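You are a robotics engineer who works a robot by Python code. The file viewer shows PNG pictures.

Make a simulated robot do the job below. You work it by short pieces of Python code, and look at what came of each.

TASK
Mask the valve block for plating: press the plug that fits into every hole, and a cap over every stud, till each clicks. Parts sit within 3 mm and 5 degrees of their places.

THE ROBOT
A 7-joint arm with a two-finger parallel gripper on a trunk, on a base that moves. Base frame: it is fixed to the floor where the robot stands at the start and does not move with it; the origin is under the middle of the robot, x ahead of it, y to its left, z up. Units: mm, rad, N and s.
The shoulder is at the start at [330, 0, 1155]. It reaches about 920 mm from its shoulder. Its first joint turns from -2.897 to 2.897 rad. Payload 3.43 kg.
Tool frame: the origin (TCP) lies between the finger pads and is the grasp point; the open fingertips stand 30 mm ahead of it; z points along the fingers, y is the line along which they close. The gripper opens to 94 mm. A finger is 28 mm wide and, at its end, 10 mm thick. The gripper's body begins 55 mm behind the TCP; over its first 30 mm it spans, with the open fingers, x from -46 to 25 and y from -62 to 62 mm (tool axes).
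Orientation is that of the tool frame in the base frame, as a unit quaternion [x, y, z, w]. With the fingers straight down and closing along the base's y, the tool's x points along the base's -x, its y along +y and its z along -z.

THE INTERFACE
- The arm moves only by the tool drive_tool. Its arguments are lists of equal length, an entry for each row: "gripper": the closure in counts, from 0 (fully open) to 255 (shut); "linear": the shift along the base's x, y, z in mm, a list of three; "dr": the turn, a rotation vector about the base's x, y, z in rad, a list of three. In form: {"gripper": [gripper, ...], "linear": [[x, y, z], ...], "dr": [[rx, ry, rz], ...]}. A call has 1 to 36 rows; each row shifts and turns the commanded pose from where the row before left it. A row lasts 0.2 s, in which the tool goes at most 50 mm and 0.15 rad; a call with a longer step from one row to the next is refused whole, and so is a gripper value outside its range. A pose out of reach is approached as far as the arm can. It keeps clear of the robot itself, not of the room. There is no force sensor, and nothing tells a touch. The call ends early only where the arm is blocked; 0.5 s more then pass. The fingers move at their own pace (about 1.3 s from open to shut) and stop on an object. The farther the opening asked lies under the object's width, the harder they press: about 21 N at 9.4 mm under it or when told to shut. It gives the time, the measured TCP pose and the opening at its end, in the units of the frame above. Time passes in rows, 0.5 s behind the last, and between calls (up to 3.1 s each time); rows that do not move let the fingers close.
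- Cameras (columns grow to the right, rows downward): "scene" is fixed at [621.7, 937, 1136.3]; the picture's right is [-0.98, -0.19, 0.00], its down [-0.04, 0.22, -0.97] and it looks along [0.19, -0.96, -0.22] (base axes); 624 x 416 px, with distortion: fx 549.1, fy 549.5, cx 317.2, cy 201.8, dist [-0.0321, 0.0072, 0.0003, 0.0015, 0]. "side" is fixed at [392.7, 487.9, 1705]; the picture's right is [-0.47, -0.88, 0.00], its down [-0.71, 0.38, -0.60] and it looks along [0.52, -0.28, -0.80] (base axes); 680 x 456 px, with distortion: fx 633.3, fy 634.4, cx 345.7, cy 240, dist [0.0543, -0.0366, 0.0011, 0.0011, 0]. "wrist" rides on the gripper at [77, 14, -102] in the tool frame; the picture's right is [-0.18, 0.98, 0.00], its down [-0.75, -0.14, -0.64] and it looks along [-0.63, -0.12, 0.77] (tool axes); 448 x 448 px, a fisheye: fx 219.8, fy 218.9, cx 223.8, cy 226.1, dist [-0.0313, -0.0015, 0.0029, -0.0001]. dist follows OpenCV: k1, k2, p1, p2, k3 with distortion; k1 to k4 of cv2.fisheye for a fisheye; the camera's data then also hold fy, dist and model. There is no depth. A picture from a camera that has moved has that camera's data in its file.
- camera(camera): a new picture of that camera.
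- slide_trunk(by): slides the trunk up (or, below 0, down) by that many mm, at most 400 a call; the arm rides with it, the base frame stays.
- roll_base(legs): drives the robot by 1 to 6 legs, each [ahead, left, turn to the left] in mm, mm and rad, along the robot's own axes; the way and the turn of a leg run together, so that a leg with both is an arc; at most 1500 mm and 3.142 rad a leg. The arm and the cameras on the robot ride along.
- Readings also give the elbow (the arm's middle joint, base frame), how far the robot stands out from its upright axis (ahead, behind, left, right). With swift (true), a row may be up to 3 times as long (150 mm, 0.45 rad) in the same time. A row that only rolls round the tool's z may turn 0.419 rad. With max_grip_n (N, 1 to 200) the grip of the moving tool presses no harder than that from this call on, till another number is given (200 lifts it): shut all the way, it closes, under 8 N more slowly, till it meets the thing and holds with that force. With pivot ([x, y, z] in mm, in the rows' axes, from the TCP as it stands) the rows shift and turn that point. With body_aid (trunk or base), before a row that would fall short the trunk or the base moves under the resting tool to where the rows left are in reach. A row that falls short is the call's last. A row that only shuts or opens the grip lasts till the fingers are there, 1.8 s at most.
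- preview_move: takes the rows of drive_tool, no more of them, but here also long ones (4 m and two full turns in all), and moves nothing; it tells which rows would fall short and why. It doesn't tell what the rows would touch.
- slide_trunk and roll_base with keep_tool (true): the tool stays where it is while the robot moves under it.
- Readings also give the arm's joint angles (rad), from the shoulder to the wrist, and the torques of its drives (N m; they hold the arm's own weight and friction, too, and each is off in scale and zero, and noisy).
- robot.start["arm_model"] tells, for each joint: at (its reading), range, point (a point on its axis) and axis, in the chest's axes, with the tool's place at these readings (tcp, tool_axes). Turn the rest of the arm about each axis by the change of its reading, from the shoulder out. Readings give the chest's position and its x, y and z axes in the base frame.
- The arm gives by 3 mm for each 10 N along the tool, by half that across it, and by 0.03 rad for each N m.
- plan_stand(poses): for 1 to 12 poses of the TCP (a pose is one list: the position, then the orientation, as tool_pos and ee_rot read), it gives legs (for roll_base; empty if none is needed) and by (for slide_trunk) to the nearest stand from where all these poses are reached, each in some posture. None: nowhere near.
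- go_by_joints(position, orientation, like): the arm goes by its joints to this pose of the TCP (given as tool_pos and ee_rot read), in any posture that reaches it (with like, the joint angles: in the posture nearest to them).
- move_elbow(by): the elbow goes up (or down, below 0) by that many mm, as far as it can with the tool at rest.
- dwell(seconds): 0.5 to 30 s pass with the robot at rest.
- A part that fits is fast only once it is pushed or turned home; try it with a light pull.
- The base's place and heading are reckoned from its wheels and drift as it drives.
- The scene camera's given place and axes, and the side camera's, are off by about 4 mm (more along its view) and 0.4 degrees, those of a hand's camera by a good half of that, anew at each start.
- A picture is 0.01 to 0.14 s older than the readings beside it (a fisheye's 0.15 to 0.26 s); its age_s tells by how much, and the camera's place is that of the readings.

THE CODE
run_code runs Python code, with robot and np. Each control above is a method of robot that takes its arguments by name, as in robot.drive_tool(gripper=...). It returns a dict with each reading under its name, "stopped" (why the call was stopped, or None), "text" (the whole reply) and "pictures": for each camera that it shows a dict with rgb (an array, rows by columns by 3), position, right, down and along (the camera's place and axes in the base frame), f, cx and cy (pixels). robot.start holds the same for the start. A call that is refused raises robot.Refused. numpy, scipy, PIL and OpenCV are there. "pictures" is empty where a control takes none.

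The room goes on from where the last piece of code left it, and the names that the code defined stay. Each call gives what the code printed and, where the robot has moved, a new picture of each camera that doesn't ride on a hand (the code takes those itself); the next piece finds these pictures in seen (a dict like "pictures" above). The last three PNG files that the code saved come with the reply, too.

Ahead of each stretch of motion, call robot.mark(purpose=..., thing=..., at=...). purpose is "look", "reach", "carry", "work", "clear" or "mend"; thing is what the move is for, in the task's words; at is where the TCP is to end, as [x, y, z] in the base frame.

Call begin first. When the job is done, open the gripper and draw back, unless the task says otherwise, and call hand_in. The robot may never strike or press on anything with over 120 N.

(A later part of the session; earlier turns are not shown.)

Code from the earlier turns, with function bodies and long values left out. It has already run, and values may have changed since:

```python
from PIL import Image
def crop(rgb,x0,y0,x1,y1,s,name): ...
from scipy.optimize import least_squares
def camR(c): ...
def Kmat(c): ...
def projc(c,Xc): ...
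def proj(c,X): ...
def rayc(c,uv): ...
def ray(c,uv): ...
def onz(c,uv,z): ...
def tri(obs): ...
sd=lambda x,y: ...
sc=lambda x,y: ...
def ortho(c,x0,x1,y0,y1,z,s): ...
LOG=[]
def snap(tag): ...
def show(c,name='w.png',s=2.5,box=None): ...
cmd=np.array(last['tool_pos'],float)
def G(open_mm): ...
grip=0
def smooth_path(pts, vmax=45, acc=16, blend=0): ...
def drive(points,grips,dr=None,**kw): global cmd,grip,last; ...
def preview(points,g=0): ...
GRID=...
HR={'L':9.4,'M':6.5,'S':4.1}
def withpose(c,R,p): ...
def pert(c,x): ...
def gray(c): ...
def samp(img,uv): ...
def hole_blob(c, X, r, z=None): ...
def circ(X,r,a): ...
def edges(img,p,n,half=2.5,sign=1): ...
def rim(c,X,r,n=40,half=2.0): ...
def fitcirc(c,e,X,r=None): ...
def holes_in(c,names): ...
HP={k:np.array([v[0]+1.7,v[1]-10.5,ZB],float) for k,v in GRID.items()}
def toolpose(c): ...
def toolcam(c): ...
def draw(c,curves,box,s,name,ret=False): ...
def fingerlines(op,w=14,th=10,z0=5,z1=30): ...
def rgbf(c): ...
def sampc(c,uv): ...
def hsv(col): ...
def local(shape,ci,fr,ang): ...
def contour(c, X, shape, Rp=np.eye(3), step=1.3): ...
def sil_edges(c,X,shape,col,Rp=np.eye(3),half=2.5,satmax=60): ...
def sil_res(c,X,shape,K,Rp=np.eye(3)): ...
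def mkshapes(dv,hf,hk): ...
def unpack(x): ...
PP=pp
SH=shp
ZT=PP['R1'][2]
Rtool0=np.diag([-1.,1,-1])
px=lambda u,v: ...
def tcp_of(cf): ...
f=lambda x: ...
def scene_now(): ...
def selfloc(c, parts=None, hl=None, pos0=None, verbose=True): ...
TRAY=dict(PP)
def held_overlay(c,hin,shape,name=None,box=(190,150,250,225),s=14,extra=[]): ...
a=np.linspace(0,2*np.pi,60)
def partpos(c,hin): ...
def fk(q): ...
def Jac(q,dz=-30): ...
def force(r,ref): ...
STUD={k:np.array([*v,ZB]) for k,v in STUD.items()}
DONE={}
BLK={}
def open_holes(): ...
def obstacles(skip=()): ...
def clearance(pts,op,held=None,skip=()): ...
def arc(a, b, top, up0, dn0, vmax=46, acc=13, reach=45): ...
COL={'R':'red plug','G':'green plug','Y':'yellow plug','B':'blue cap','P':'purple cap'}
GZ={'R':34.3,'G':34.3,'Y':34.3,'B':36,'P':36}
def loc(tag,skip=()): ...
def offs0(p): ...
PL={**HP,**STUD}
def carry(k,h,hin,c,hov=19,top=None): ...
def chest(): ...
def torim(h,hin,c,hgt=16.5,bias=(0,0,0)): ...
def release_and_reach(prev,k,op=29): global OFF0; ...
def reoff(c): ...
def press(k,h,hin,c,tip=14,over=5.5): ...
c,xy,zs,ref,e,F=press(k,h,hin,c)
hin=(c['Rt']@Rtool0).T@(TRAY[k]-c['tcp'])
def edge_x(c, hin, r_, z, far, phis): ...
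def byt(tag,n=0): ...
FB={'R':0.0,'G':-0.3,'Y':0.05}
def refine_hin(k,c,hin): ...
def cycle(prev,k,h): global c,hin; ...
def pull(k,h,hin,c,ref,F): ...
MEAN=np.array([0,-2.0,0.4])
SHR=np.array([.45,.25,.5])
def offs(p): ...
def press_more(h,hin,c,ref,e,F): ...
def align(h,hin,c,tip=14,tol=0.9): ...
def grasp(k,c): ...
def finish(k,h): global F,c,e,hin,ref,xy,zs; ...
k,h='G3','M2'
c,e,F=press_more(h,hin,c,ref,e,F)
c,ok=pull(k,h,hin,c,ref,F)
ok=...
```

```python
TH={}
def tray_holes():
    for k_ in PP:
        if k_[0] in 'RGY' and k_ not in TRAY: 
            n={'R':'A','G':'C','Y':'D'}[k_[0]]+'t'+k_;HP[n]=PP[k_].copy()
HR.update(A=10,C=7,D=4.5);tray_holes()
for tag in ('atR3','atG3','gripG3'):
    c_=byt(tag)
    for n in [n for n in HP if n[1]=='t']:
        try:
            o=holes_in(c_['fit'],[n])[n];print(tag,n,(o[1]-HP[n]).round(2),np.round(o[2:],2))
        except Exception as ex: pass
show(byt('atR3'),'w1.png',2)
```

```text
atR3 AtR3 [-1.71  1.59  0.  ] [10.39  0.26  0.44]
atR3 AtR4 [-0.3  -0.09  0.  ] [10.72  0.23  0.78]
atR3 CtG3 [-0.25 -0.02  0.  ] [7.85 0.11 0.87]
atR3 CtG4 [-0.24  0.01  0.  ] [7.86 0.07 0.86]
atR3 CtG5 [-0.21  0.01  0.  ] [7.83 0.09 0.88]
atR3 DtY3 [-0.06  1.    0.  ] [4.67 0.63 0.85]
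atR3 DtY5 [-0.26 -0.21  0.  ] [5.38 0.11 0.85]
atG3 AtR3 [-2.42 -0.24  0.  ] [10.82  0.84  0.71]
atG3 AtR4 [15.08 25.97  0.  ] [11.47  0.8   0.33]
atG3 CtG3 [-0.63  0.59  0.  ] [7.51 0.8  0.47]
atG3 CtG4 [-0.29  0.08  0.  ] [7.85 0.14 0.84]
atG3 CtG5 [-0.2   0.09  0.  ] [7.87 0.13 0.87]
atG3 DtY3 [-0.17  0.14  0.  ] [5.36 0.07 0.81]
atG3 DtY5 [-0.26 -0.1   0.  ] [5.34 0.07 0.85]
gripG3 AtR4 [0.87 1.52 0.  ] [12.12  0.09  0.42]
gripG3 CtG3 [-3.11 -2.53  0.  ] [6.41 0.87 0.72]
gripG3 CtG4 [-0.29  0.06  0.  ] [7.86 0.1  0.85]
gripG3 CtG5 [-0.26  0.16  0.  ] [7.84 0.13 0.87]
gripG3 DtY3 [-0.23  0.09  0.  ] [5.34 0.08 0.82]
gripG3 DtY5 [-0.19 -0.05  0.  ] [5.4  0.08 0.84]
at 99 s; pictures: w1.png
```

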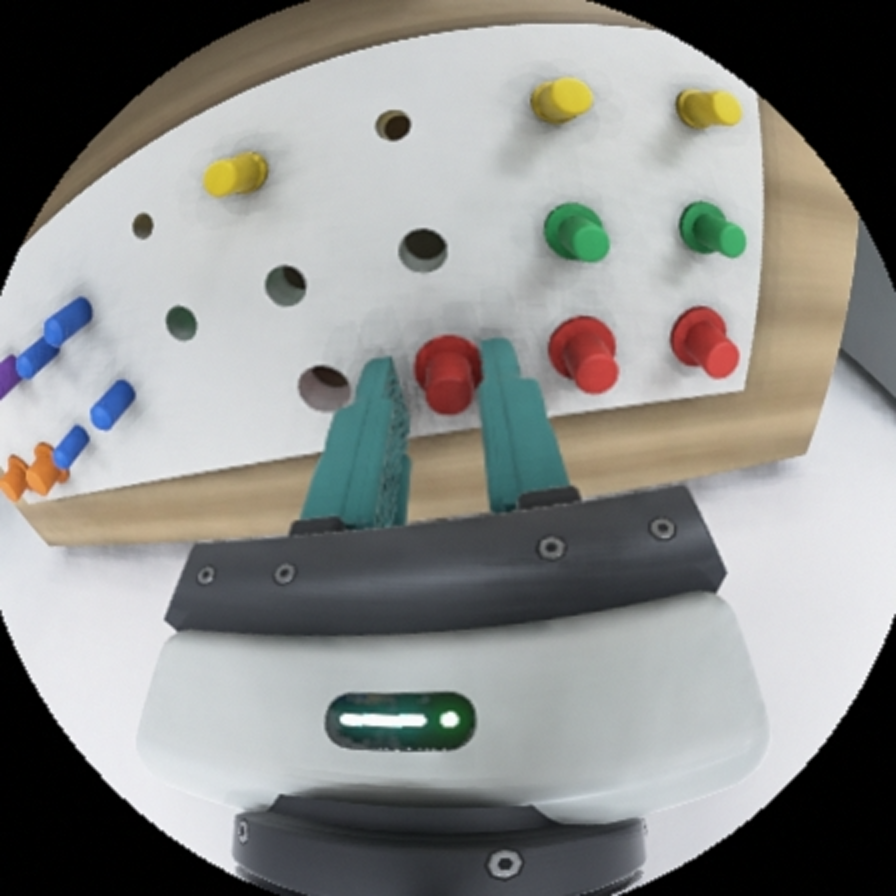

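```python
HR.update(A=10.8,C=7.85,D=5.35)
def tray_holes():
    for k_ in PP:
        if k_[0] in 'RGY' and k_ not in TRAY:
            i=int(k_[1]);n={'R':'A','G':'C','Y':'D'}[k_[0]]+'t'+k_
            HP[n]=np.array([{'R':952.05,'G':907.2,'Y':862.3}[k_[0]],394.27-50*(i-1),ZT])
def open_holes():
    tray_holes()
    return [k for k in HP if k not in DONE.values() and (k[1]!='t' or cmd[0]>800)]
def pull(k,h,hin,c,ref,F):
    robot.mark(purpose='work',thing='light pull to check '+COL[k[0]],at=(PL[h]-hin).round(1).tolist())
    z0=c['tcp'][2]
    g=cmd+[0,0,min(z0-cmd[2]+0.1,(-F[2]+8)*.3)]
    r=drive([cmd+(g-cmd)*.55,cmd+(g-cmd)*.9,g],255)
    for it in range(5):
        c=loc('pull'+h);rise=c['tcp'][2]-z0;F=force(r,ref);z0=min(z0,c['tcp'][2])
        print('  PULL rise',round(rise,2),'part-place',(partpos(c,hin)-PL[h]).round(2),'F',F)
        if rise>.4 or F[2]>2.1 or it==4: break
        g=cmd+[0,0,max(.5,(3.3-F[2])*.26)];r=drive([g,g],255)
    ok=rise<.4 and F[2]>2.1
    if ok: DONE[k]=h;BLK[k]=PL[h].copy()
    return c,ok
ok=cycle('R3','G2','M3')
if ok: ok=cycle('G2','Y4','S3')
```

```text
clear (np.float64(5.5), 'R3') 920 11
cmd [717.3 186.  881.4] meas [718.7, 184.9, 881.7] d [ 1.4 -1.1  0.3] q [0.002, 1.0, 0.0, -0.001] open 28.7 stop None t 99.4
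cmd [907.4 346.3 855.3] meas [910.0, 345.2, 855.3] d [ 2.6 -1.1 -0. ] q [0.002, 1.0, 0.0, -0.001] open 28.7 stop None t 102.1
  elbow [605.4, 467.6, 1073.1]
  loc atG2 tcp [909.65 343.12 856.6 ] tcp-cmd [ 2.23 -3.14  1.26] rot [-0.9  1.6 -4.5] holes 6 parts 13 rms 0.56
  err [ 2.23 -1.14  0.86]
cmd [907.4 347.1 855.3] meas [909.1, 345.5, 855.8] d [ 1.7 -1.6  0.5] q [0.002, 1.0, 0.0, -0.001] open 11.0 stop None t 103.1
  loc gripG2 tcp [908.91 344.16 855.35] tcp-cmd [ 1.49 -2.95  0.01] rot [-0.6  0.7 -4.6] holes 6 parts 11 rms 0.55
  hin [ -1.47   0.11 -36.11]
  in-hand dx far/flange 0.24 0.03
clear (np.float64(14.5), 'R3') top 910 11
cmd [719.  136.5 900.2] meas [718.9, 136.1, 899.5] d [-0.1 -0.4 -0.7] q [0.002, 1.0, 0.0, -0.001] open 11.0 stop None t 105.7
  elbow [626.9, 452.0, 1070.5] [-0.37, 15.95, -7.48, 1.26, -0.93, -0.07, -0.11]
  loc hoverM3 tcp [719.06 132.41 901.72] tcp-cmd [ 0.03 -4.09  1.51] rot [ 0.2 -1.4 -4.5] holes 4 parts 12 rms 0.81
  part-place [ 0.08 -2.08 21.11]
  far edge at hover -0.04
cmd [719.  138.1 897.2] meas [720.5, 137.5, 896.8] d [ 1.5 -0.6 -0.4] q [0.002, 1.0, 0.0, -0.001] open 11.0 stop None t 106.4
  loc rimM3 tcp [719.89 135.09 896.94] tcp-cmd [ 0.92 -2.96 -0.22] rot [-0.7 -0.5 -5.3] holes 4 parts 12 rms 0.74
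  part-place [ 0.87  0.57 16.33]
cmd [718.1 137.5 897.3] meas [719.5, 136.9, 896.9] d [ 1.4 -0.6 -0.4] q [0.002, 1.0, 0.0, -0.001] open 11.0 stop None t 107.1
  loc rimM3 tcp [719.   135.28 897.25] tcp-cmd [ 0.9  -2.2  -0.07] rot [-1.4 -1.4 -4.9] holes 4 parts 12 rms 0.78
  part-place [ 0.01  0.73 16.65]
cmd [718.1 136.7 874.5] meas [719.1, 135.9, 880.5] d [ 1.  -0.8  6. ] q [0.002, 1.0, -0.001, -0.001] open 11.0 stop None t 108.8
  loc pressM3 tcp [718.98 134.53 880.57] tcp-cmd [ 0.91 -2.22  6.09] rot [-3.7 -1.7 -5. ] holes 4 parts 12 rms 0.88
  PRESS part-place [ 0.01 -0.1  -0.04] F [ -0.7   3.1 -17.6]
cmd [718.1 136.7 880.7] meas [719.1, 135.9, 880.5] d [ 1.  -0.8 -0.2] q [0.002, 1.0, -0.001, -0.002] open 11.0 stop None t 109.5
  loc pullM3 tcp [719.03 134.51 880.56] tcp-cmd [ 0.95 -2.23 -0.11] rot [-3.4 -0.8 -4.7] holes 4 parts 12 rms 0.89
  PULL rise -0.01 part-place [ 0.02 -0.1  -0.05] F [-0.6  3.3  1.5]
cmd [718.1 136.7 881.2] meas [719.1, 135.9, 880.5] d [ 1.  -0.8 -0.7] q [0.002, 1.0, -0.001, -0.002] open 11.0 stop None t 110.0
  loc pullM3 tcp [719.03 134.54 880.57] tcp-cmd [ 0.95 -2.21 -0.6 ] rot [-3.7 -0.5 -4.7] holes 4 parts 12 rms 0.87
  PULL rise 0.01 part-place [ 0.02 -0.09 -0.04] F [-0.8  3.4  0.6]
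cmd [718.1 136.7 881.9] meas [719.1, 135.9, 880.5] d [ 1.  -0.8 -1.4] q [0.001, 1.0, -0.001, -0.001] open 11.0 stop None t 110.5
  loc pullM3 tcp [719.01 134.52 880.55] tcp-cmd [ 0.93 -2.23 -1.32] rot [-3.3 -1.2 -4.4] holes 4 parts 12 rms 0.87
  PULL rise -0.01 part-place [ 0.02 -0.09 -0.06] F [-3.1  3.8  3.2]
== G2 M3 OK
clear (np.float64(5.8), 'G2') 912 10
cmd [718.1 136.7 881.9] meas [717.0, 137.5, 883.1] d [-1.1  0.8  1.2] q [0.001, 1.0, -0.001, -0.001] open 28.7 stop None t 111.5
cmd [862.4 246.4 855.3] meas [862.5, 246.3, 856.1] d [ 0.1 -0.1  0.8] q [0.001, 1.0, -0.001, -0.001] open 28.7 stop None t 114.0
  elbow [612.5, 462.1, 1068.3]
  loc atY4 tcp [863.92 244.05 856.11] tcp-cmd [ 1.49 -2.31  0.77] rot [-3.1  1.7 -4. ] holes 7 parts 13 rms 0.57
  err [ 1.49 -0.31  0.37]
cmd [862.4 246.4 855.3] meas [862.5, 246.4, 856.8] d [0.1 0.  1.5] q [0.001, 1.0, -0.001, -0.001] open 10.5 stop None t 115.2
  loc gripY4 tcp [863.2  244.17 856.3 ] tcp-cmd [ 0.78 -2.18  0.96] rot [-3.3  0.7 -3.8] holes 7 parts 11 rms 0.5
  hin [ -0.75   0.3  -37.06]
  in-hand dx far/flange -0.39 0.47
clear (np.float64(16.1), 'G2') top 911 10
cmd [718.4  86.5 901.2] meas [716.5, 85.4, 901.4] d [-1.9 -1.1  0.2] q [0.001, 1.0, -0.001, -0.002] open 10.5 stop None t 117.6
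  elbow [668.8, 409.7, 1069.1] [-0.82, 16.06, -7.41, 1.62, -0.89, -0.02, -0.15]
  loc hoverS3 tcp [718.39  84.74 903.1 ] tcp-cmd [-0.02 -1.76  1.95] rot [-1.4 -1.  -3.5] holes 4 parts 13 rms 0.87
  part-place [ 0.02  0.19 21.55]
  far edge at hover -0.42
cmd [718.4  86.3 873.4] meas [719.1, 85.6, 880.1] d [ 0.7 -0.7  6.7] q [0.001, 1.0, -0.002, 0.0] open 10.5 stop None t 119.2
  loc pressS3 tcp [719.07  84.42 880.43] tcp-cmd [ 0.67 -1.89  7.02] rot [-1.9 -3.6 -3.1] holes 4 parts 13 rms 0.85
  PRESS part-place [ 0.79 -0.15 -1.13] F [ -1.4  -0.  -17.8]
cmd [718.4  86.3 880.5] meas [719.2, 85.6, 880.1] d [ 0.8 -0.7 -0.4] q [0.001, 1.0, -0.001, -0.001] open 10.5 stop None t 120.0
  loc pullS3 tcp [719.05  84.43 880.45] tcp-cmd [ 0.65 -1.88 -0.08] rot [-1.7 -3.7 -3.4] holes 4 parts 13 rms 0.87
  PULL rise 0.02 part-place [ 0.78 -0.13 -1.11] F [ 1.2 -1.9  1.4]
cmd [718.4  86.3 881. ] meas [719.1, 85.5, 880.1] d [ 0.7 -0.8 -0.9] q [0.001, 1.0, 0.0, 0.0] open 10.5 stop None t 120.5
  loc pullS3 tcp [719.13  84.35 880.43] tcp-cmd [ 0.73 -1.96 -0.6 ] rot [ 0.  -1.7 -3.7] holes 4 parts 13 rms 0.83
  PULL rise 0.0 part-place [ 0.78 -0.15 -1.12] F [ 1.8 -2.2 -0.2]
cmd [718.4  86.3 881.9] meas [719.1, 85.5, 880.1] d [ 0.7 -0.8 -1.8] q [0.001, 1.0, 0.0, 0.0] open 10.5 stop None t 121.0
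  loc pullS3 tcp [719.1   84.32 880.39] tcp-cmd [ 0.7  -1.99 -1.55] rot [ 1.9 -2.6 -3.2] holes 4 parts 13 rms 0.83
  PULL rise -0.04 part-place [ 0.78 -0.11 -1.17] F [-0.7 -2.5  2.6]
== Y4 S3 OK
at 121 s; pictures: scene, side, c_G2.png, c_Y4.png
```

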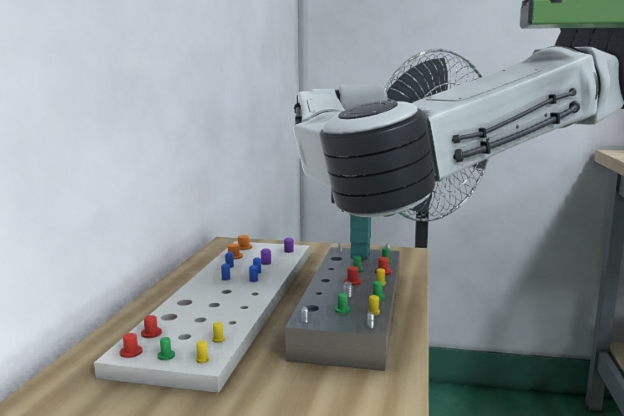

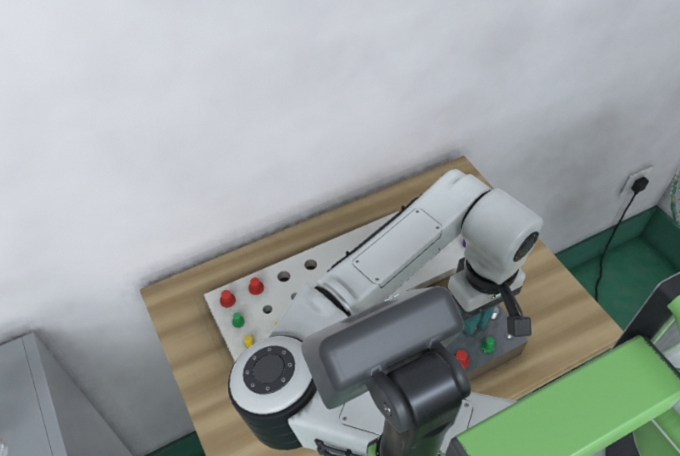

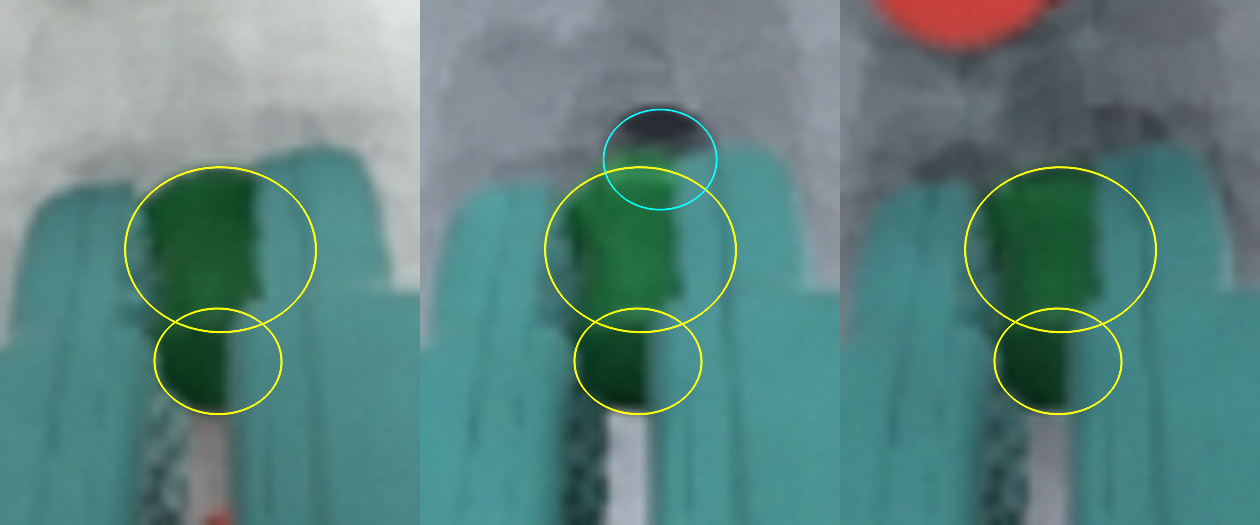

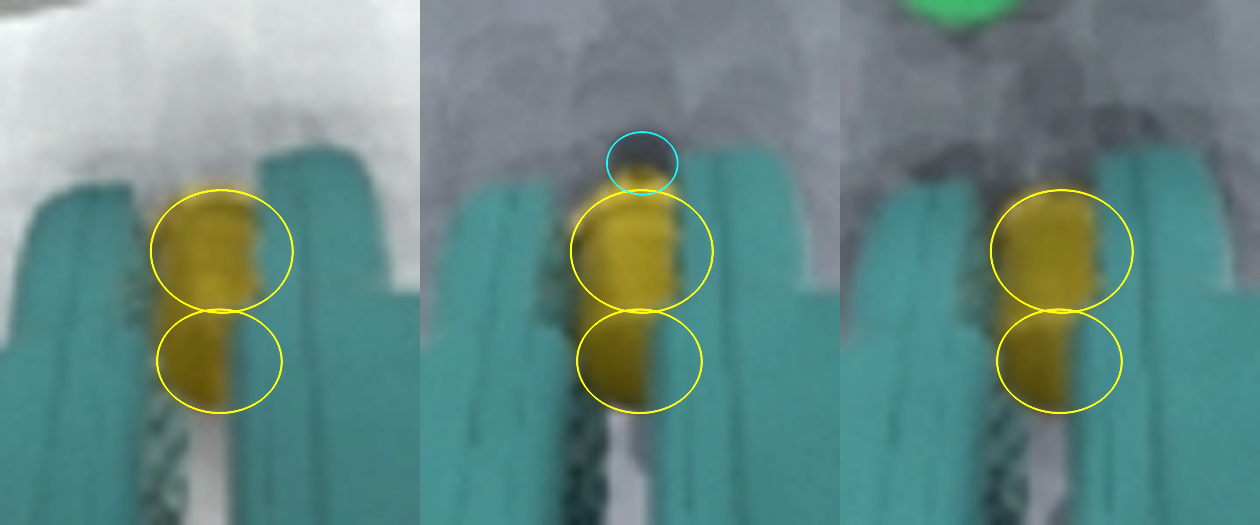

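```python
ok=cycle('Y4','R2','L2')
if ok: ok=cycle('R2','Y2','S2')
if ok: ok=cycle('Y2','G1','M1')
```

```text
1 -3.18 -1.09] rot [ 0.4 -0.4 -3.3] holes 8 parts 9 rms 0.58
  err [-0.41 -1.18 -1.49]
cmd [952.3 347.1 856.8] meas [953.6, 346.2, 856.4] d [ 1.3 -0.9 -0.4] q [0.001, 1.0, 0.0, 0.0] open 14.9 stop None t 126.3
  loc gripR2 tcp [952.89 344.07 855.85] tcp-cmd [ 0.63 -3.08 -0.98] rot [ 0.8 -1.1 -3.2] holes 9 parts 8 rms 0.54
  hin [ -0.67   0.16 -36.61]
  in-hand dx far/flange -0.27 -0.15
clear (np.float64(17.5), 's3') top 910 12
cmd [758.6  86.5 900.7] meas [758.5, 86.0, 901.2] d [-0.1 -0.5  0.5] q [0.001, 1.0, 0.0, 0.0] open 14.9 stop None t 129.2
  elbow [677.2, 404.8, 1075.7] [-0.69, 17.84, -8.51, 1.43, -0.99, -0.14, -0.16]
  loc hoverL2 tcp [757.86  85.11 900.63] tcp-cmd [-0.72 -1.39 -0.08] rot [ 1.6 -1.3 -3.3] holes 4 parts 14 rms 0.84
  part-place [-0.68  0.67 19.52]
  far edge at hover -0.07
cmd [758.9  86.  898.5] meas [758.8, 86.2, 899.2] d [-0.1  0.2  0.7] q [0.001, 1.0, 0.0, 0.0] open 14.9 stop None t 129.9
  loc rimL2 tcp [758.59  84.29 899.49] tcp-cmd [-0.34 -1.7   1.04] rot [ 1.8 -1.8 -3.7] holes 4 parts 14 rms 0.85
  part-place [ 0.07 -0.15 18.38]
cmd [758.9  86.1 873.9] meas [758.8, 86.8, 880.7] d [-0.1  0.7  6.8] q [0.002, 1.0, 0.0, -0.001] open 14.9 stop None t 131.6
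  loc pressL2 tcp [758.35  84.33 880.88] tcp-cmd [-0.51 -1.8   7.01] rot [ 2.2 -0.5 -4.5] holes 4 parts 12 rms 0.99
  PRESS part-place [-0.21 -0.08 -0.23] F [  3.   -0.4 -16.6]
cmd [758.9  86.1 881. ] meas [758.8, 86.8, 880.7] d [-0.1  0.7 -0.3] q [0.002, 1.0, 0.0, -0.001] open 14.9 stop None t 132.3
  loc pullL2 tcp [758.36  84.34 880.9 ] tcp-cmd [-0.5  -1.79 -0.08] rot [ 2.1 -0.4 -4.8] holes 4 parts 12 rms 0.99
  PULL rise 0.02 part-place [-0.21 -0.08 -0.21] F [ 2.9  0.7 -0.7]
cmd [758.9  86.1 882. ] meas [758.9, 86.8, 880.7] d [ 0.   0.7 -1.3] q [0.002, 1.0, 0.0, -0.001] open 14.9 stop None t 132.8
  loc pullL2 tcp [758.35  84.34 880.94] tcp-cmd [-0.51 -1.79 -1.08] rot [ 2.   0.  -4.9] holes 4 parts 12 rms 0.97
  PULL rise 0.06 part-place [-0.24 -0.08 -0.17] F [2.7 0.7 0.7]
cmd [758.9  86.1 882.7] meas [758.9, 86.8, 880.7] d [ 0.   0.7 -2. ] q [0.002, 1.0, 0.0, -0.001] open 14.9 stop None t 133.3
  loc pullL2 tcp [758.35  84.33 880.91] tcp-cmd [-0.51 -1.8  -1.79] rot [ 2.2  0.3 -4.9] holes 4 parts 12 rms 0.99
  PULL rise 0.02 part-place [-0.24 -0.08 -0.2 ] F [2.8 0.8 1.4]
cmd [758.9  86.1 883.2] meas [758.8, 86.8, 880.7] d [-0.1  0.7 -2.5] q [0.002, 1.0, -0.001, -0.001] open 14.9 stop None t 133.8
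  loc pullL2 tcp [758.31  84.35 880.88] tcp-cmd [-0.55 -1.78 -2.32] rot [ 2.3 -0.7 -4.6] holes 4 parts 12 rms 1.02
  PULL rise -0.01 part-place [-0.24 -0.06 -0.23] F [0.2 2.6 4.2]
== R2 L2 OK
clear (np.float64(5.4), 'R2') 924 12
cmd [758.9  86.1 883.2] meas [758.6, 88.4, 884.2] d [-0.3  2.3  1. ] q [0.001, 1.0, -0.001, -0.001] open 28.6 stop None t 134.8
cmd [862.6 346.3 855.3] meas [863.3, 345.3, 855.6] d [ 0.7 -1.   0.3] q [0.002, 1.0, -0.001, -0.001] open 28.6 stop None t 137.6
  elbow [566.7, 490.1, 1072.9]
  loc atY2 tcp [863.81 343.25 858.04] tcp-cmd [ 1.26 -3.01  2.7 ] rot [-2.1  0.3 -4.5] holes 4 parts 10 rms 0.45
  err [ 1.26 -1.01  2.3 ]
cmd [862.6 347.  855.3] meas [863.6, 345.4, 855.8] d [ 1.  -1.6  0.5] q [0.002, 1.0, -0.001, -0.001] open 10.8 stop None t 138.8
  loc gripY2 tcp [864.43 343.57 855.96] tcp-cmd [ 1.88 -3.44  0.61] rot [-1.9  0.5 -4.3] holes 7 parts 9 rms 0.39
  hin [ -1.87   0.75 -36.71]
  in-hand dx far/flange -0.31 -0.04
clear (np.float64(22.7), 'Y1') top 910 10
cmd [759.7 136.5 900.8] meas [760.5, 138.6, 901.2] d [0.8 2.1 0.4] q [0.001, 1.0, -0.001, -0.001] open 10.8 stop None t 141.2
  elbow [634.8, 442.4, 1077.3] [-0.19, 17.23, -8.07, 1.06, -0.9, -0.09, -0.18]
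  loc hoverS2 tcp [760.45 136.74 903.22] tcp-cmd [0.71 0.24 2.4 ] rot [ 0.3 -0.3 -3.6] holes 3 parts 14 rms 0.79
  part-place [ 0.72  2.26 22.  ]
  far edge at hover 0.51
cmd [759.3 134.8 897.3] meas [760.4, 136.6, 898.8] d [1.1 1.8 1.5] q [0.001, 1.0, -0.001, -0.001] open 10.8 stop None t 141.9
  loc rimS2 tcp [759.98 133.67 897.57] tcp-cmd [ 0.63 -1.13  0.26] rot [ 0.1  0.6 -3.8] holes 3 parts 14 rms 0.87
  part-place [ 0.21 -0.82 16.36]
cmd [759.1 135.6 874.8] meas [759.5, 136.3, 881.1] d [0.4 0.7 6.3] q [0.002, 1.0, 0.0, -0.001] open 10.8 stop None t 143.6
  loc pressS2 tcp [759.49 134.32 881.14] tcp-cmd [ 0.36 -1.3   6.38] rot [ 1.8  0.4 -4.1] holes 3 parts 14 rms 0.82
  PRESS part-place [-0.27 -0.11 -0.08] F [  0.7  -3.6 -17.6]
cmd [759.1 135.6 881.2] meas [759.6, 136.3, 881.1] d [ 0.5  0.7 -0.1] q [0.002, 1.0, 0.0, -0.001] open 10.8 stop None t 144.4
  loc pullS2 tcp [759.59 134.23 881.05] tcp-cmd [ 0.46 -1.38 -0.18] rot [ 4.1  2.8 -4.1] holes 3 parts 14 rms 0.81
  PULL rise -0.08 part-place [-0.26 -0.11 -0.15] F [ 0.7 -2.9  1.3]
cmd [759.1 135.6 881.8] meas [759.6, 136.3, 881.1] d [ 0.5  0.7 -0.7] q [0.002, 1.0, 0.0, -0.001] open 10.8 stop None t 144.9
  loc pullS2 tcp [759.57 134.28 881.08] tcp-cmd [ 0.43 -1.34 -0.67] rot [ 3.4  2.  -4.3] holes 3 parts 14 rms 0.81
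  PULL rise 0.03 part-place [-0.25 -0.09 -0.13] F [ 0.7 -3.   0.4]
cmd [759.1 135.6 882.5] meas [759.6, 136.4, 881.1] d [ 0.5  0.8 -1.4] q [0.002, 1.0, 0.0, -0.001] open 10.8 stop None t 145.4
  loc pullS2 tcp [759.57 134.27 881.08] tcp-cmd [ 0.44 -1.34 -1.43] rot [ 3.5  2.2 -4.3] holes 3 parts 14 rms 0.79
  PULL rise 0.03 part-place [-0.25 -0.09 -0.13] F [ 0.2 -0.3  3.7]
== Y2 S2 OK
clear (np.float64(5.2), 'Y2') 912 12
cmd [759.1 135.6 882.5] meas [760.3, 135.9, 884.3] d [1.2 0.3 1.8] q [0.002, 1.0, 0.0, -0.001] open 28.5 stop None t 146.2
cmd [907.4 396.3 855.3] meas [907.4, 398.7, 856.0] d [0.  2.4 0.7] q [0.002, 1.0, 0.0, -0.002] open 28.5 stop None t 149.1
  elbow [590.3, 479.0, 1078.7]
  loc atG1 tcp [908.33 395.28 854.83] tcp-cmd [ 0.93 -0.97 -0.51] rot [-0.1  4.  -4.9] holes 10 parts 7 rms 0.63
  err [ 0.93  1.03 -0.91]
cmd [907.4 395.5 855.3] meas [909.1, 396.0, 855.3] d [ 1.7  0.5 -0. ] q [0.002, 1.0, 0.0, -0.001] open 10.8 stop None t 150.3
  loc gripG1 tcp [908.97 393.24 854.23] tcp-cmd [ 1.58 -2.25 -1.11] rot [-0.4  3.2 -5. ] holes 10 parts 5 rms 0.52
  hin [ -1.47   1.02 -34.99]
  in-hand dx far/flange 0.31 0.08
clear (np.float64(19.9), 'R3') top 909 11
cmd [759.  186.5 899.1] meas [756.5, 186.6, 900.7] d [-2.5  0.1  1.6] q [0.002, 1.0, 0.0, 0.0] open 10.8 stop None t 152.8
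  elbow [597.5, 470.7, 1077.2] [-0.68, 17.03, -8.36, 1.26, -0.92, -0.04, -0.12]
  loc hoverM1 tcp [758.3  185.27 903.45] tcp-cmd [-0.67 -1.23  4.36] rot [ 2.4 -2.8 -4.4] holes 2 parts 15 rms 0.8
  part-place [-0.57  0.86 23.95]
  far edge at hover 0.07
cmd [759.2 185.8 894.6] meas [759.6, 187.5, 895.1] d [0.4 1.7 0.5] q [0.002, 1.0, 0.0, 0.0] open 10.8 stop None t 153.5
  loc rimM1 tcp [759.02 184.61 894.94] tcp-cmd [-0.22 -1.22  0.32] rot [ 1.8 -1.8 -4.1] holes 2 parts 14 rms 0.84
  part-place [ 0.11  0.18 15.45]
cmd [759.1 185.7 873. ] meas [758.1, 187.4, 879.3] d [-1.   1.7  6.3] q [0.002, 1.0, -0.001, -0.002] open 10.8 stop None t 155.2
  loc pressM1 tcp [759.08 184.48 879.52] tcp-cmd [-0.06 -1.17  6.54] rot [-0.4  0.2 -4.4] holes 2 parts 14 rms 0.88
  PRESS part-place [ 0.1  -0.03  0.02] F [  3.2  -1.1 -18. ]
cmd [759.1 185.7 879.6] meas [758.1, 187.3, 879.3] d [-1.   1.6 -0.3] q [0.002, 1.0, 0.0, -0.002] open 10.8 stop None t 155.9
  loc pullM1 tcp [759.09 184.47 879.53] tcp-cmd [-0.05 -1.18 -0.08] rot [-0.   0.5 -4.4] holes 2 parts 14 rms 0.89
  PULL rise 0.02 part-place [ 0.1  -0.03  0.04] F [ 3.7 -2.2 -1.7]
cmd [759.1 185.7 880.9] meas [758.1, 187.3, 879.3] d [-1.   1.6 -1.6] q [0.002, 1.0, 0.0, -0.001] open 10.8 stop None t 156.4
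  loc pullM1 tcp [759.11 184.41 879.56] tcp-cmd [-0.03 -1.25 -1.36] rot [ 1.3  1.2 -4.1] holes 2 parts 14 rms 0.84
  PULL rise 0.04 part-place [ 0.09 -0.04  0.06] F [ 1.1 -2.7  0.3]
cmd [759.1 185.7 881.7] meas [758.1, 187.3, 879.3] d [-1.   1.6 -2.4] q [0.002, 1.0, 0.001, -0.001] open 10.8 stop None t 156.9
  loc pullM1 tcp [759.06 184.39 879.57] tcp-cmd [-0.08 -1.26 -2.13] rot [ 1.9 -0.2 -3.8] holes 2 parts 14 rms 0.83
  PULL rise 0.05 part-place [ 0.09 -0.04  0.07] F [ 1.1 -2.9  2.5]
== G1 M1 OK
at 157 s; pictures: scene, side, c_R2.png, c_Y2.png, c_G1.png
```

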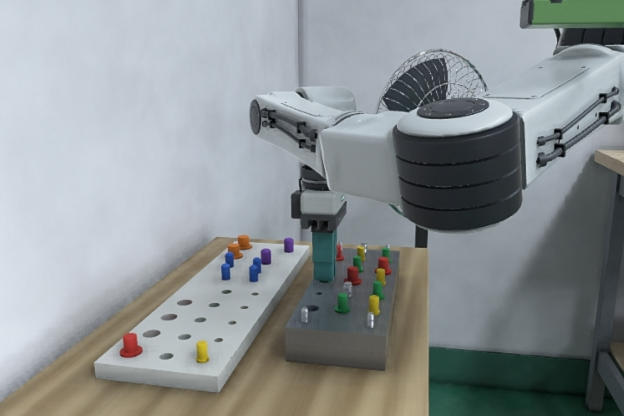

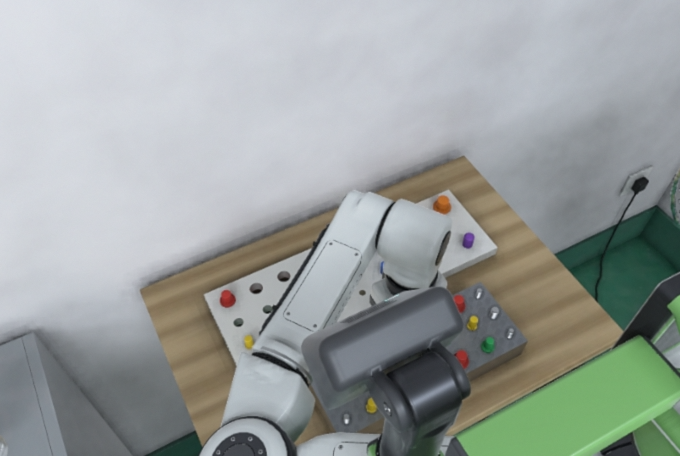

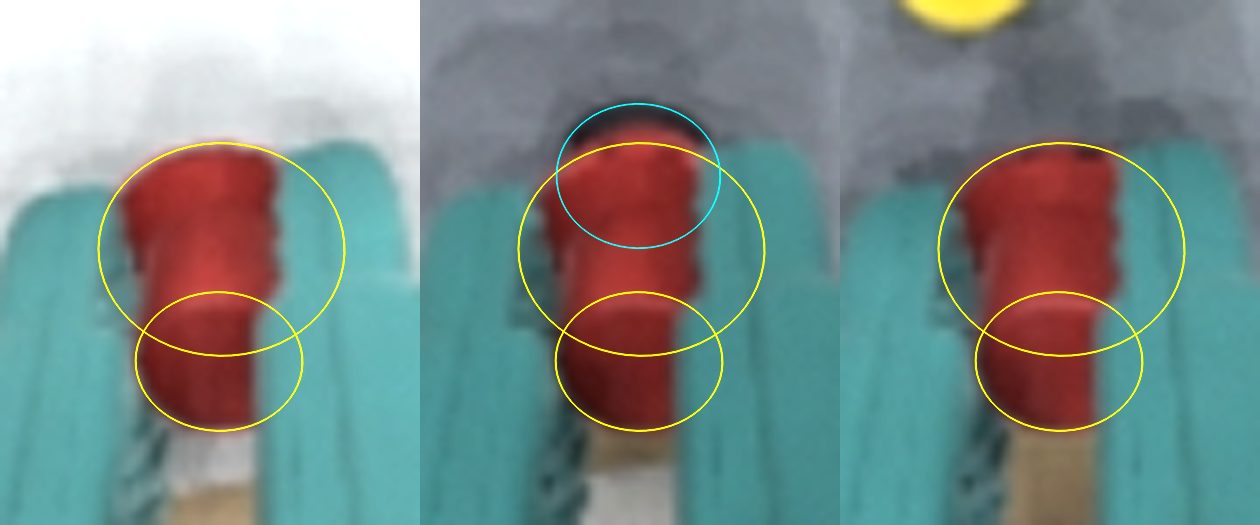

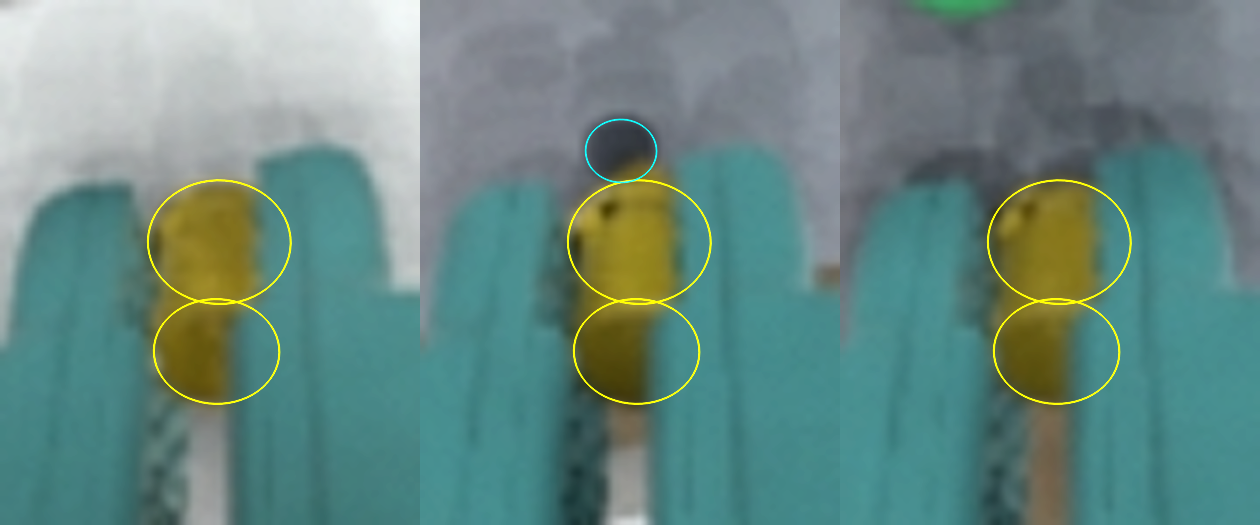

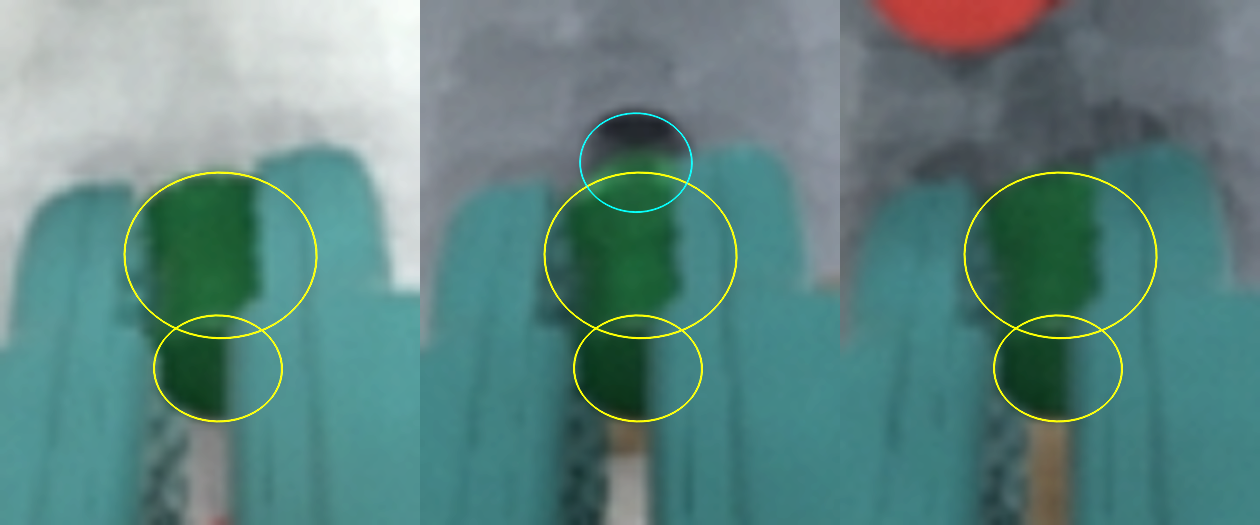

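```python
ok=cycle('G1','Y1','S1')
if ok: ok=cycle('Y1','R1','L1')
```

```text
clear (np.float64(5.2), 'G1') 912 11
cmd [759.1 185.7 881.7] meas [758.9, 185.2, 882.7] d [-0.2 -0.5  1. ] q [0.002, 1.0, 0.001, -0.002] open 28.9 stop None t 157.9
cmd [862.5 396.2 855.3] meas [862.5, 396.9, 857.2] d [-0.   0.7  1.9] q [0.001, 1.0, 0.001, -0.002] open 28.9 stop None t 160.5
  elbow [548.0, 499.4, 1078.6]
  loc atY1 tcp [863.69 394.08 859.33] tcp-cmd [ 1.19 -2.09  3.99] rot [ 0.4  1.5 -3.5] holes 8 parts 9 rms 0.5
  err [ 1.19 -0.09  3.59]
cmd [862.5 396.2 854.3] meas [863.9, 397.0, 855.7] d [1.4 0.8 1.4] q [0.001, 1.0, 0.001, -0.002] open 10.6 stop None t 161.7
  loc gripY1 tcp [863.68 394.3  855.06] tcp-cmd [ 1.18 -1.88  0.8 ] rot [ 1.   1.8 -3.6] holes 7 parts 7 rms 0.47
  hin [ -1.11  -0.16 -35.82]
  in-hand dx far/flange -0.2 -0.01
clear (np.float64(21.9), 'l1') top 909 9
cmd [758.9 236.5 899.9] meas [760.3, 236.7, 899.6] d [ 1.4  0.2 -0.3] q [0.001, 1.0, 0.001, -0.002] open 10.6 stop None t 164.1
  elbow [558.1, 495.6, 1078.6] [-0.46, 17.28, -8.05, 1.67, -0.9, -0.07, -0.22]
  loc hoverS1 tcp [759.67 234.31 900.18] tcp-cmd [ 0.75 -2.19  0.26] rot [ 2.7 -0.5 -3.4] holes 1 parts 13 rms 0.95
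  part-place [ 0.77 -0.09 19.86]
  far edge at hover 0.26
cmd [758.2 236.6 873.9] meas [758.4, 236.1, 879.8] d [ 0.2 -0.5  5.9] q [0.002, 1.0, -0.001, 0.001] open 10.6 stop None t 165.8
  loc pressS1 tcp [758.88 234.46 880.27] tcp-cmd [ 0.72 -2.13  6.42] rot [-0.2 -6.3 -3.4] holes 1 parts 13 rms 0.84
  PRESS part-place [ 0.18 -0.04 -0.05] F [ -2.5   1.7 -16.5]
cmd [758.2 236.6 880.4] meas [758.4, 236.1, 879.8] d [ 0.2 -0.5 -0.6] q [0.002, 1.0, -0.001, 0.0] open 10.6 stop None t 166.6
  loc pullS1 tcp [758.88 234.47 880.25] tcp-cmd [ 0.73 -2.12 -0.12] rot [-0.6 -6.3 -3.3] holes 1 parts 13 rms 0.88
  PULL rise -0.02 part-place [ 0.19 -0.04 -0.07] F [0.4 3.2 1.9]
cmd [758.2 236.6 880.9] meas [758.4, 236.1, 879.8] d [ 0.2 -0.5 -1.1] q [0.002, 1.0, -0.001, 0.0] open 10.6 stop None t 167.0
  loc pullS1 tcp [758.97 234.44 880.23] tcp-cmd [ 0.81 -2.15 -0.65] rot [-0.3 -4.2 -4. ] holes 1 parts 13 rms 0.85
  PULL rise -0.03 part-place [ 0.2  -0.06 -0.09] F [-1.   3.5  4.9]
== Y1 S1 OK
clear (np.float64(5.4), 'Y1') 912 11
cmd [758.2 236.6 880.9] meas [759.0, 237.8, 882.4] d [0.8 1.2 1.5] q [0.002, 1.0, -0.001, 0.0] open 28.8 stop None t 167.8
cmd [952.2 396.2 855.3] meas [953.6, 396.7, 854.7] d [ 1.4  0.5 -0.6] q [0.001, 1.0, -0.001, -0.001] open 28.8 stop None t 170.5
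  elbow [628.2, 451.8, 1083.7]
  loc atR1 tcp [953.42 393.63 853.87] tcp-cmd [ 1.18 -2.61 -1.47] rot [-2.9  2.4 -4.8] holes 11 parts 2 rms 0.57
  err [ 1.18 -0.61 -1.87]
cmd [952.2 396.2 857.2] meas [952.7, 396.1, 856.7] d [ 0.5 -0.1 -0.5] q [0.001, 1.0, -0.001, -0.001] open 14.6 stop None t 171.9
  loc gripR1 tcp [952.68 393.5  856.59] tcp-cmd [ 0.44 -2.74 -0.62] rot [-2.5  1.3 -5.2] holes 13 parts 1 rms 0.42
  hin [ -0.39   0.84 -37.35]
  in-hand dx far/flange -0.08 -0.24
clear (np.float64(17.9), 's1') top 911 10
cmd [758.3 286.5 901.4] meas [758.5, 288.0, 902.5] d [0.2 1.5 1.1] q [0.001, 1.0, -0.001, -0.001] open 14.6 stop None t 174.3
  elbow [522.2, 512.9, 1082.3] [-0.65, 17.38, -8.24, 1.05, -0.9, -0.04, -0.14]
  loc hoverL1 tcp [759.09 286.56 903.6 ] tcp-cmd [0.84 0.06 2.15] rot [-1.3 -0.9 -3.8] holes 0 parts 18 rms 0.82
  part-place [ 0.87  2.02 21.75]
  far edge at hover 2.37
== R1 L1 NOT OK
at 174 s; pictures: scene, side, c_Y1.png, c_R1.png
```

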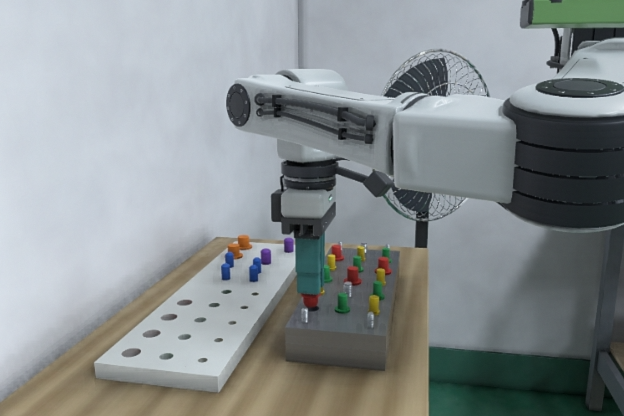

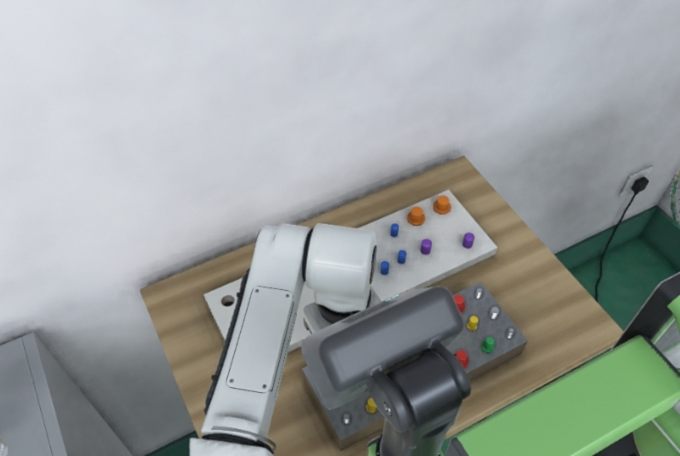

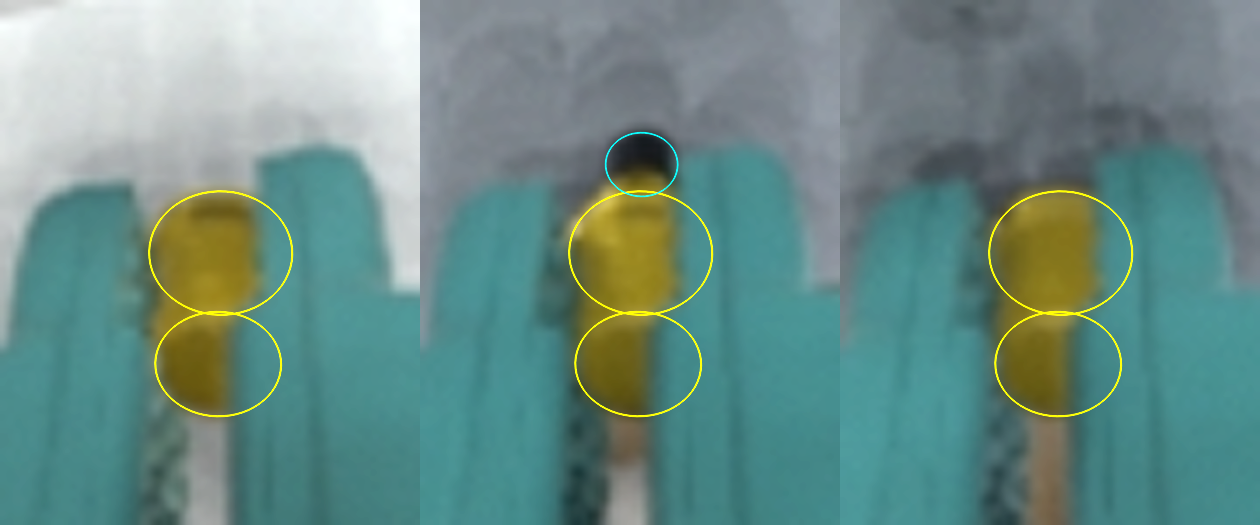

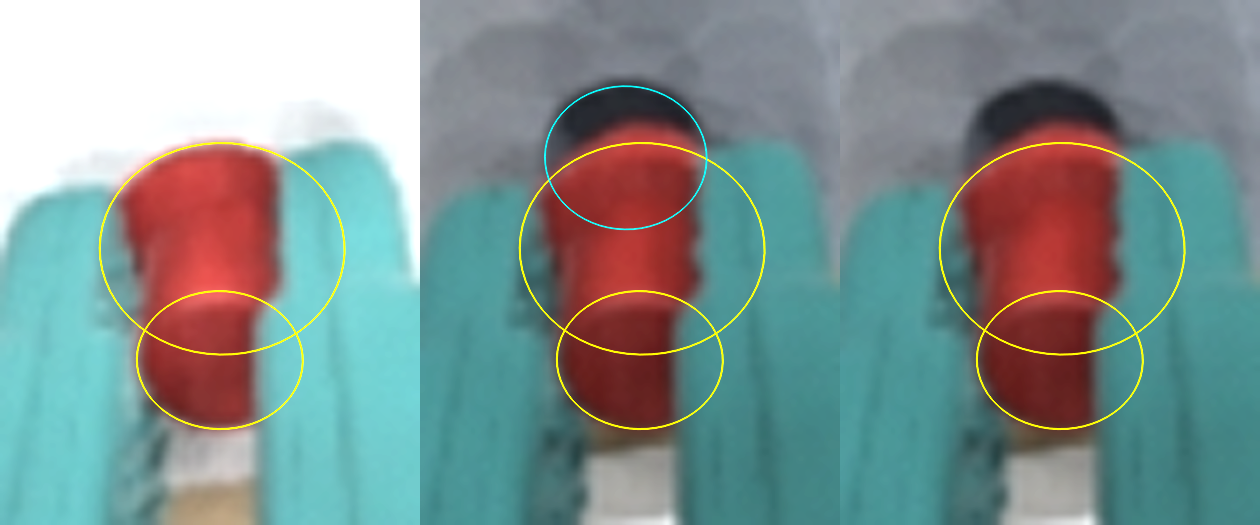

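```python
res_={}
order=list(DONE)
def holefit(c_):
    cf=c_['fit'];o={}
    for k_ in GRID:
        uv=proj(cf,circ(HP[k_],HR[k_[0]]+2,np.linspace(0,6.28,12)))
        if np.hypot(uv[:,0]-224,uv[:,1]-226).max()>236 or uv.min()<4 or uv.max()>443: continue
        try: h_=holes_in(cf,[k_])[k_]
        except Exception: continue
        if h_[4]>.8 and h_[3]<.3 and abs(h_[2]-HR[k_[0]])<.55 and np.linalg.norm(h_[1]-HP[k_])<1.2: o[k_]=h_
    return o
import warnings;warnings.simplefilter('ignore')
rows=[]
for c_ in LOG:
    if not c_['tag'].startswith(('hover','rim')) or 'fit' not in c_ or c_['cmd'][0]>800: continue
    o=holefit(c_)
    if len(o)<4: continue
    cf=c_['fit']
    E={k_:sil_edges(cf,HP[h_],SH[k_[0]],k_[0],half=2) for k_,h_ in DONE.items()};E={k_:K for k_,K in E.items() if len(K)>25}
    if len(E)<3: continue
    def res(x):
        cc=pert(cf,x[:6])
        return np.concatenate([sil_res(cc,HP[DONE[k_]]+x[6:9],[[r_+x[9],z0,z1] for r_,z0,z1 in SH[k_[0]]],K)/.45 for k_,K in E.items()]+[(proj(cc,np.array([HP[k_] for k_ in o]))-np.array([o[k_][0] for k_ in o])).ravel()/.05,x[:3]/.003])
    s=least_squares(res,np.zeros(10),loss='soft_l1',x_scale=[.001]*3+[1]*7)
    print(c_['tag'],len(o),len(E),s.x[6:].round(2));rows.append(s.x[6:])
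print(np.median(rows,0))
ims=[]
for tag,keys in [('way1',['s3','l2','s4','l1','s1','s2']),('hoverM5',['s4','l2']),('hoverL2',['s3','l2','s4']),('hoverS4',['s2','s1']),('hoverM2',['s1','s2']),('hoverL3',['l1']),('hoverS1',['l1'])]:
    c_=byt(tag);cf=c_['fit']
    for k_ in keys:
        X=STUD[k_];r_=4 if k_[0]=='s' else 6;u=proj(cf,X+[0,0,9])[0].astype(int)
        if u.min()<22 or u.max()>425: continue
        ims.append(draw(cf,[(proj(cf,circ(X+[0,0,z],r_,a)),(255,0,0),True) for z in (0,18)],(u[0]-22,u[1]-22,u[0]+22,u[1]+22),7,None,True))
while len(ims)%6: ims.append(ims[0]*0)
Image.fromarray(np.vstack([np.hstack(ims[i:i+6]) for i in range(0,len(ims),6)])).save('studs.png')
```

```text
hoverM4 7 3 [ 0.77 -0.54 -0.8   0.12]
rimM4 7 3 [ 0.53 -0.66 -0.65  0.09]
hoverS4 6 4 [-0.05  0.12  0.26  0.02]
rimS4 6 4 [-0.11  0.36  0.54  0.02]
rimS4 6 4 [-0.04  0.28  0.27  0.03]
hoverM2 6 5 [0.01 0.27 0.19 0.12]
rimM2 6 5 [-0.11  0.4   0.45  0.08]
hoverL3 5 6 [0.12 0.19 0.04 0.09]
rimL3 5 6 [0.13 0.09 0.01 0.08]
hoverM3 4 7 [ 0.2   0.19 -0.04  0.12]
rimM3 4 7 [0.12 0.13 0.04 0.1 ]
rimM3 4 7 [ 0.19  0.23 -0.03  0.13]
hoverS3 4 8 [ 0.36  0.24 -0.26  0.06]
hoverL2 4 8 [ 0.29  0.18 -0.02  0.1 ]
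rimL2 4 8 [0.22 0.13 0.06 0.09]
[0.129 0.186 0.036 0.092]
at 174 s; pictures: studs.png
```

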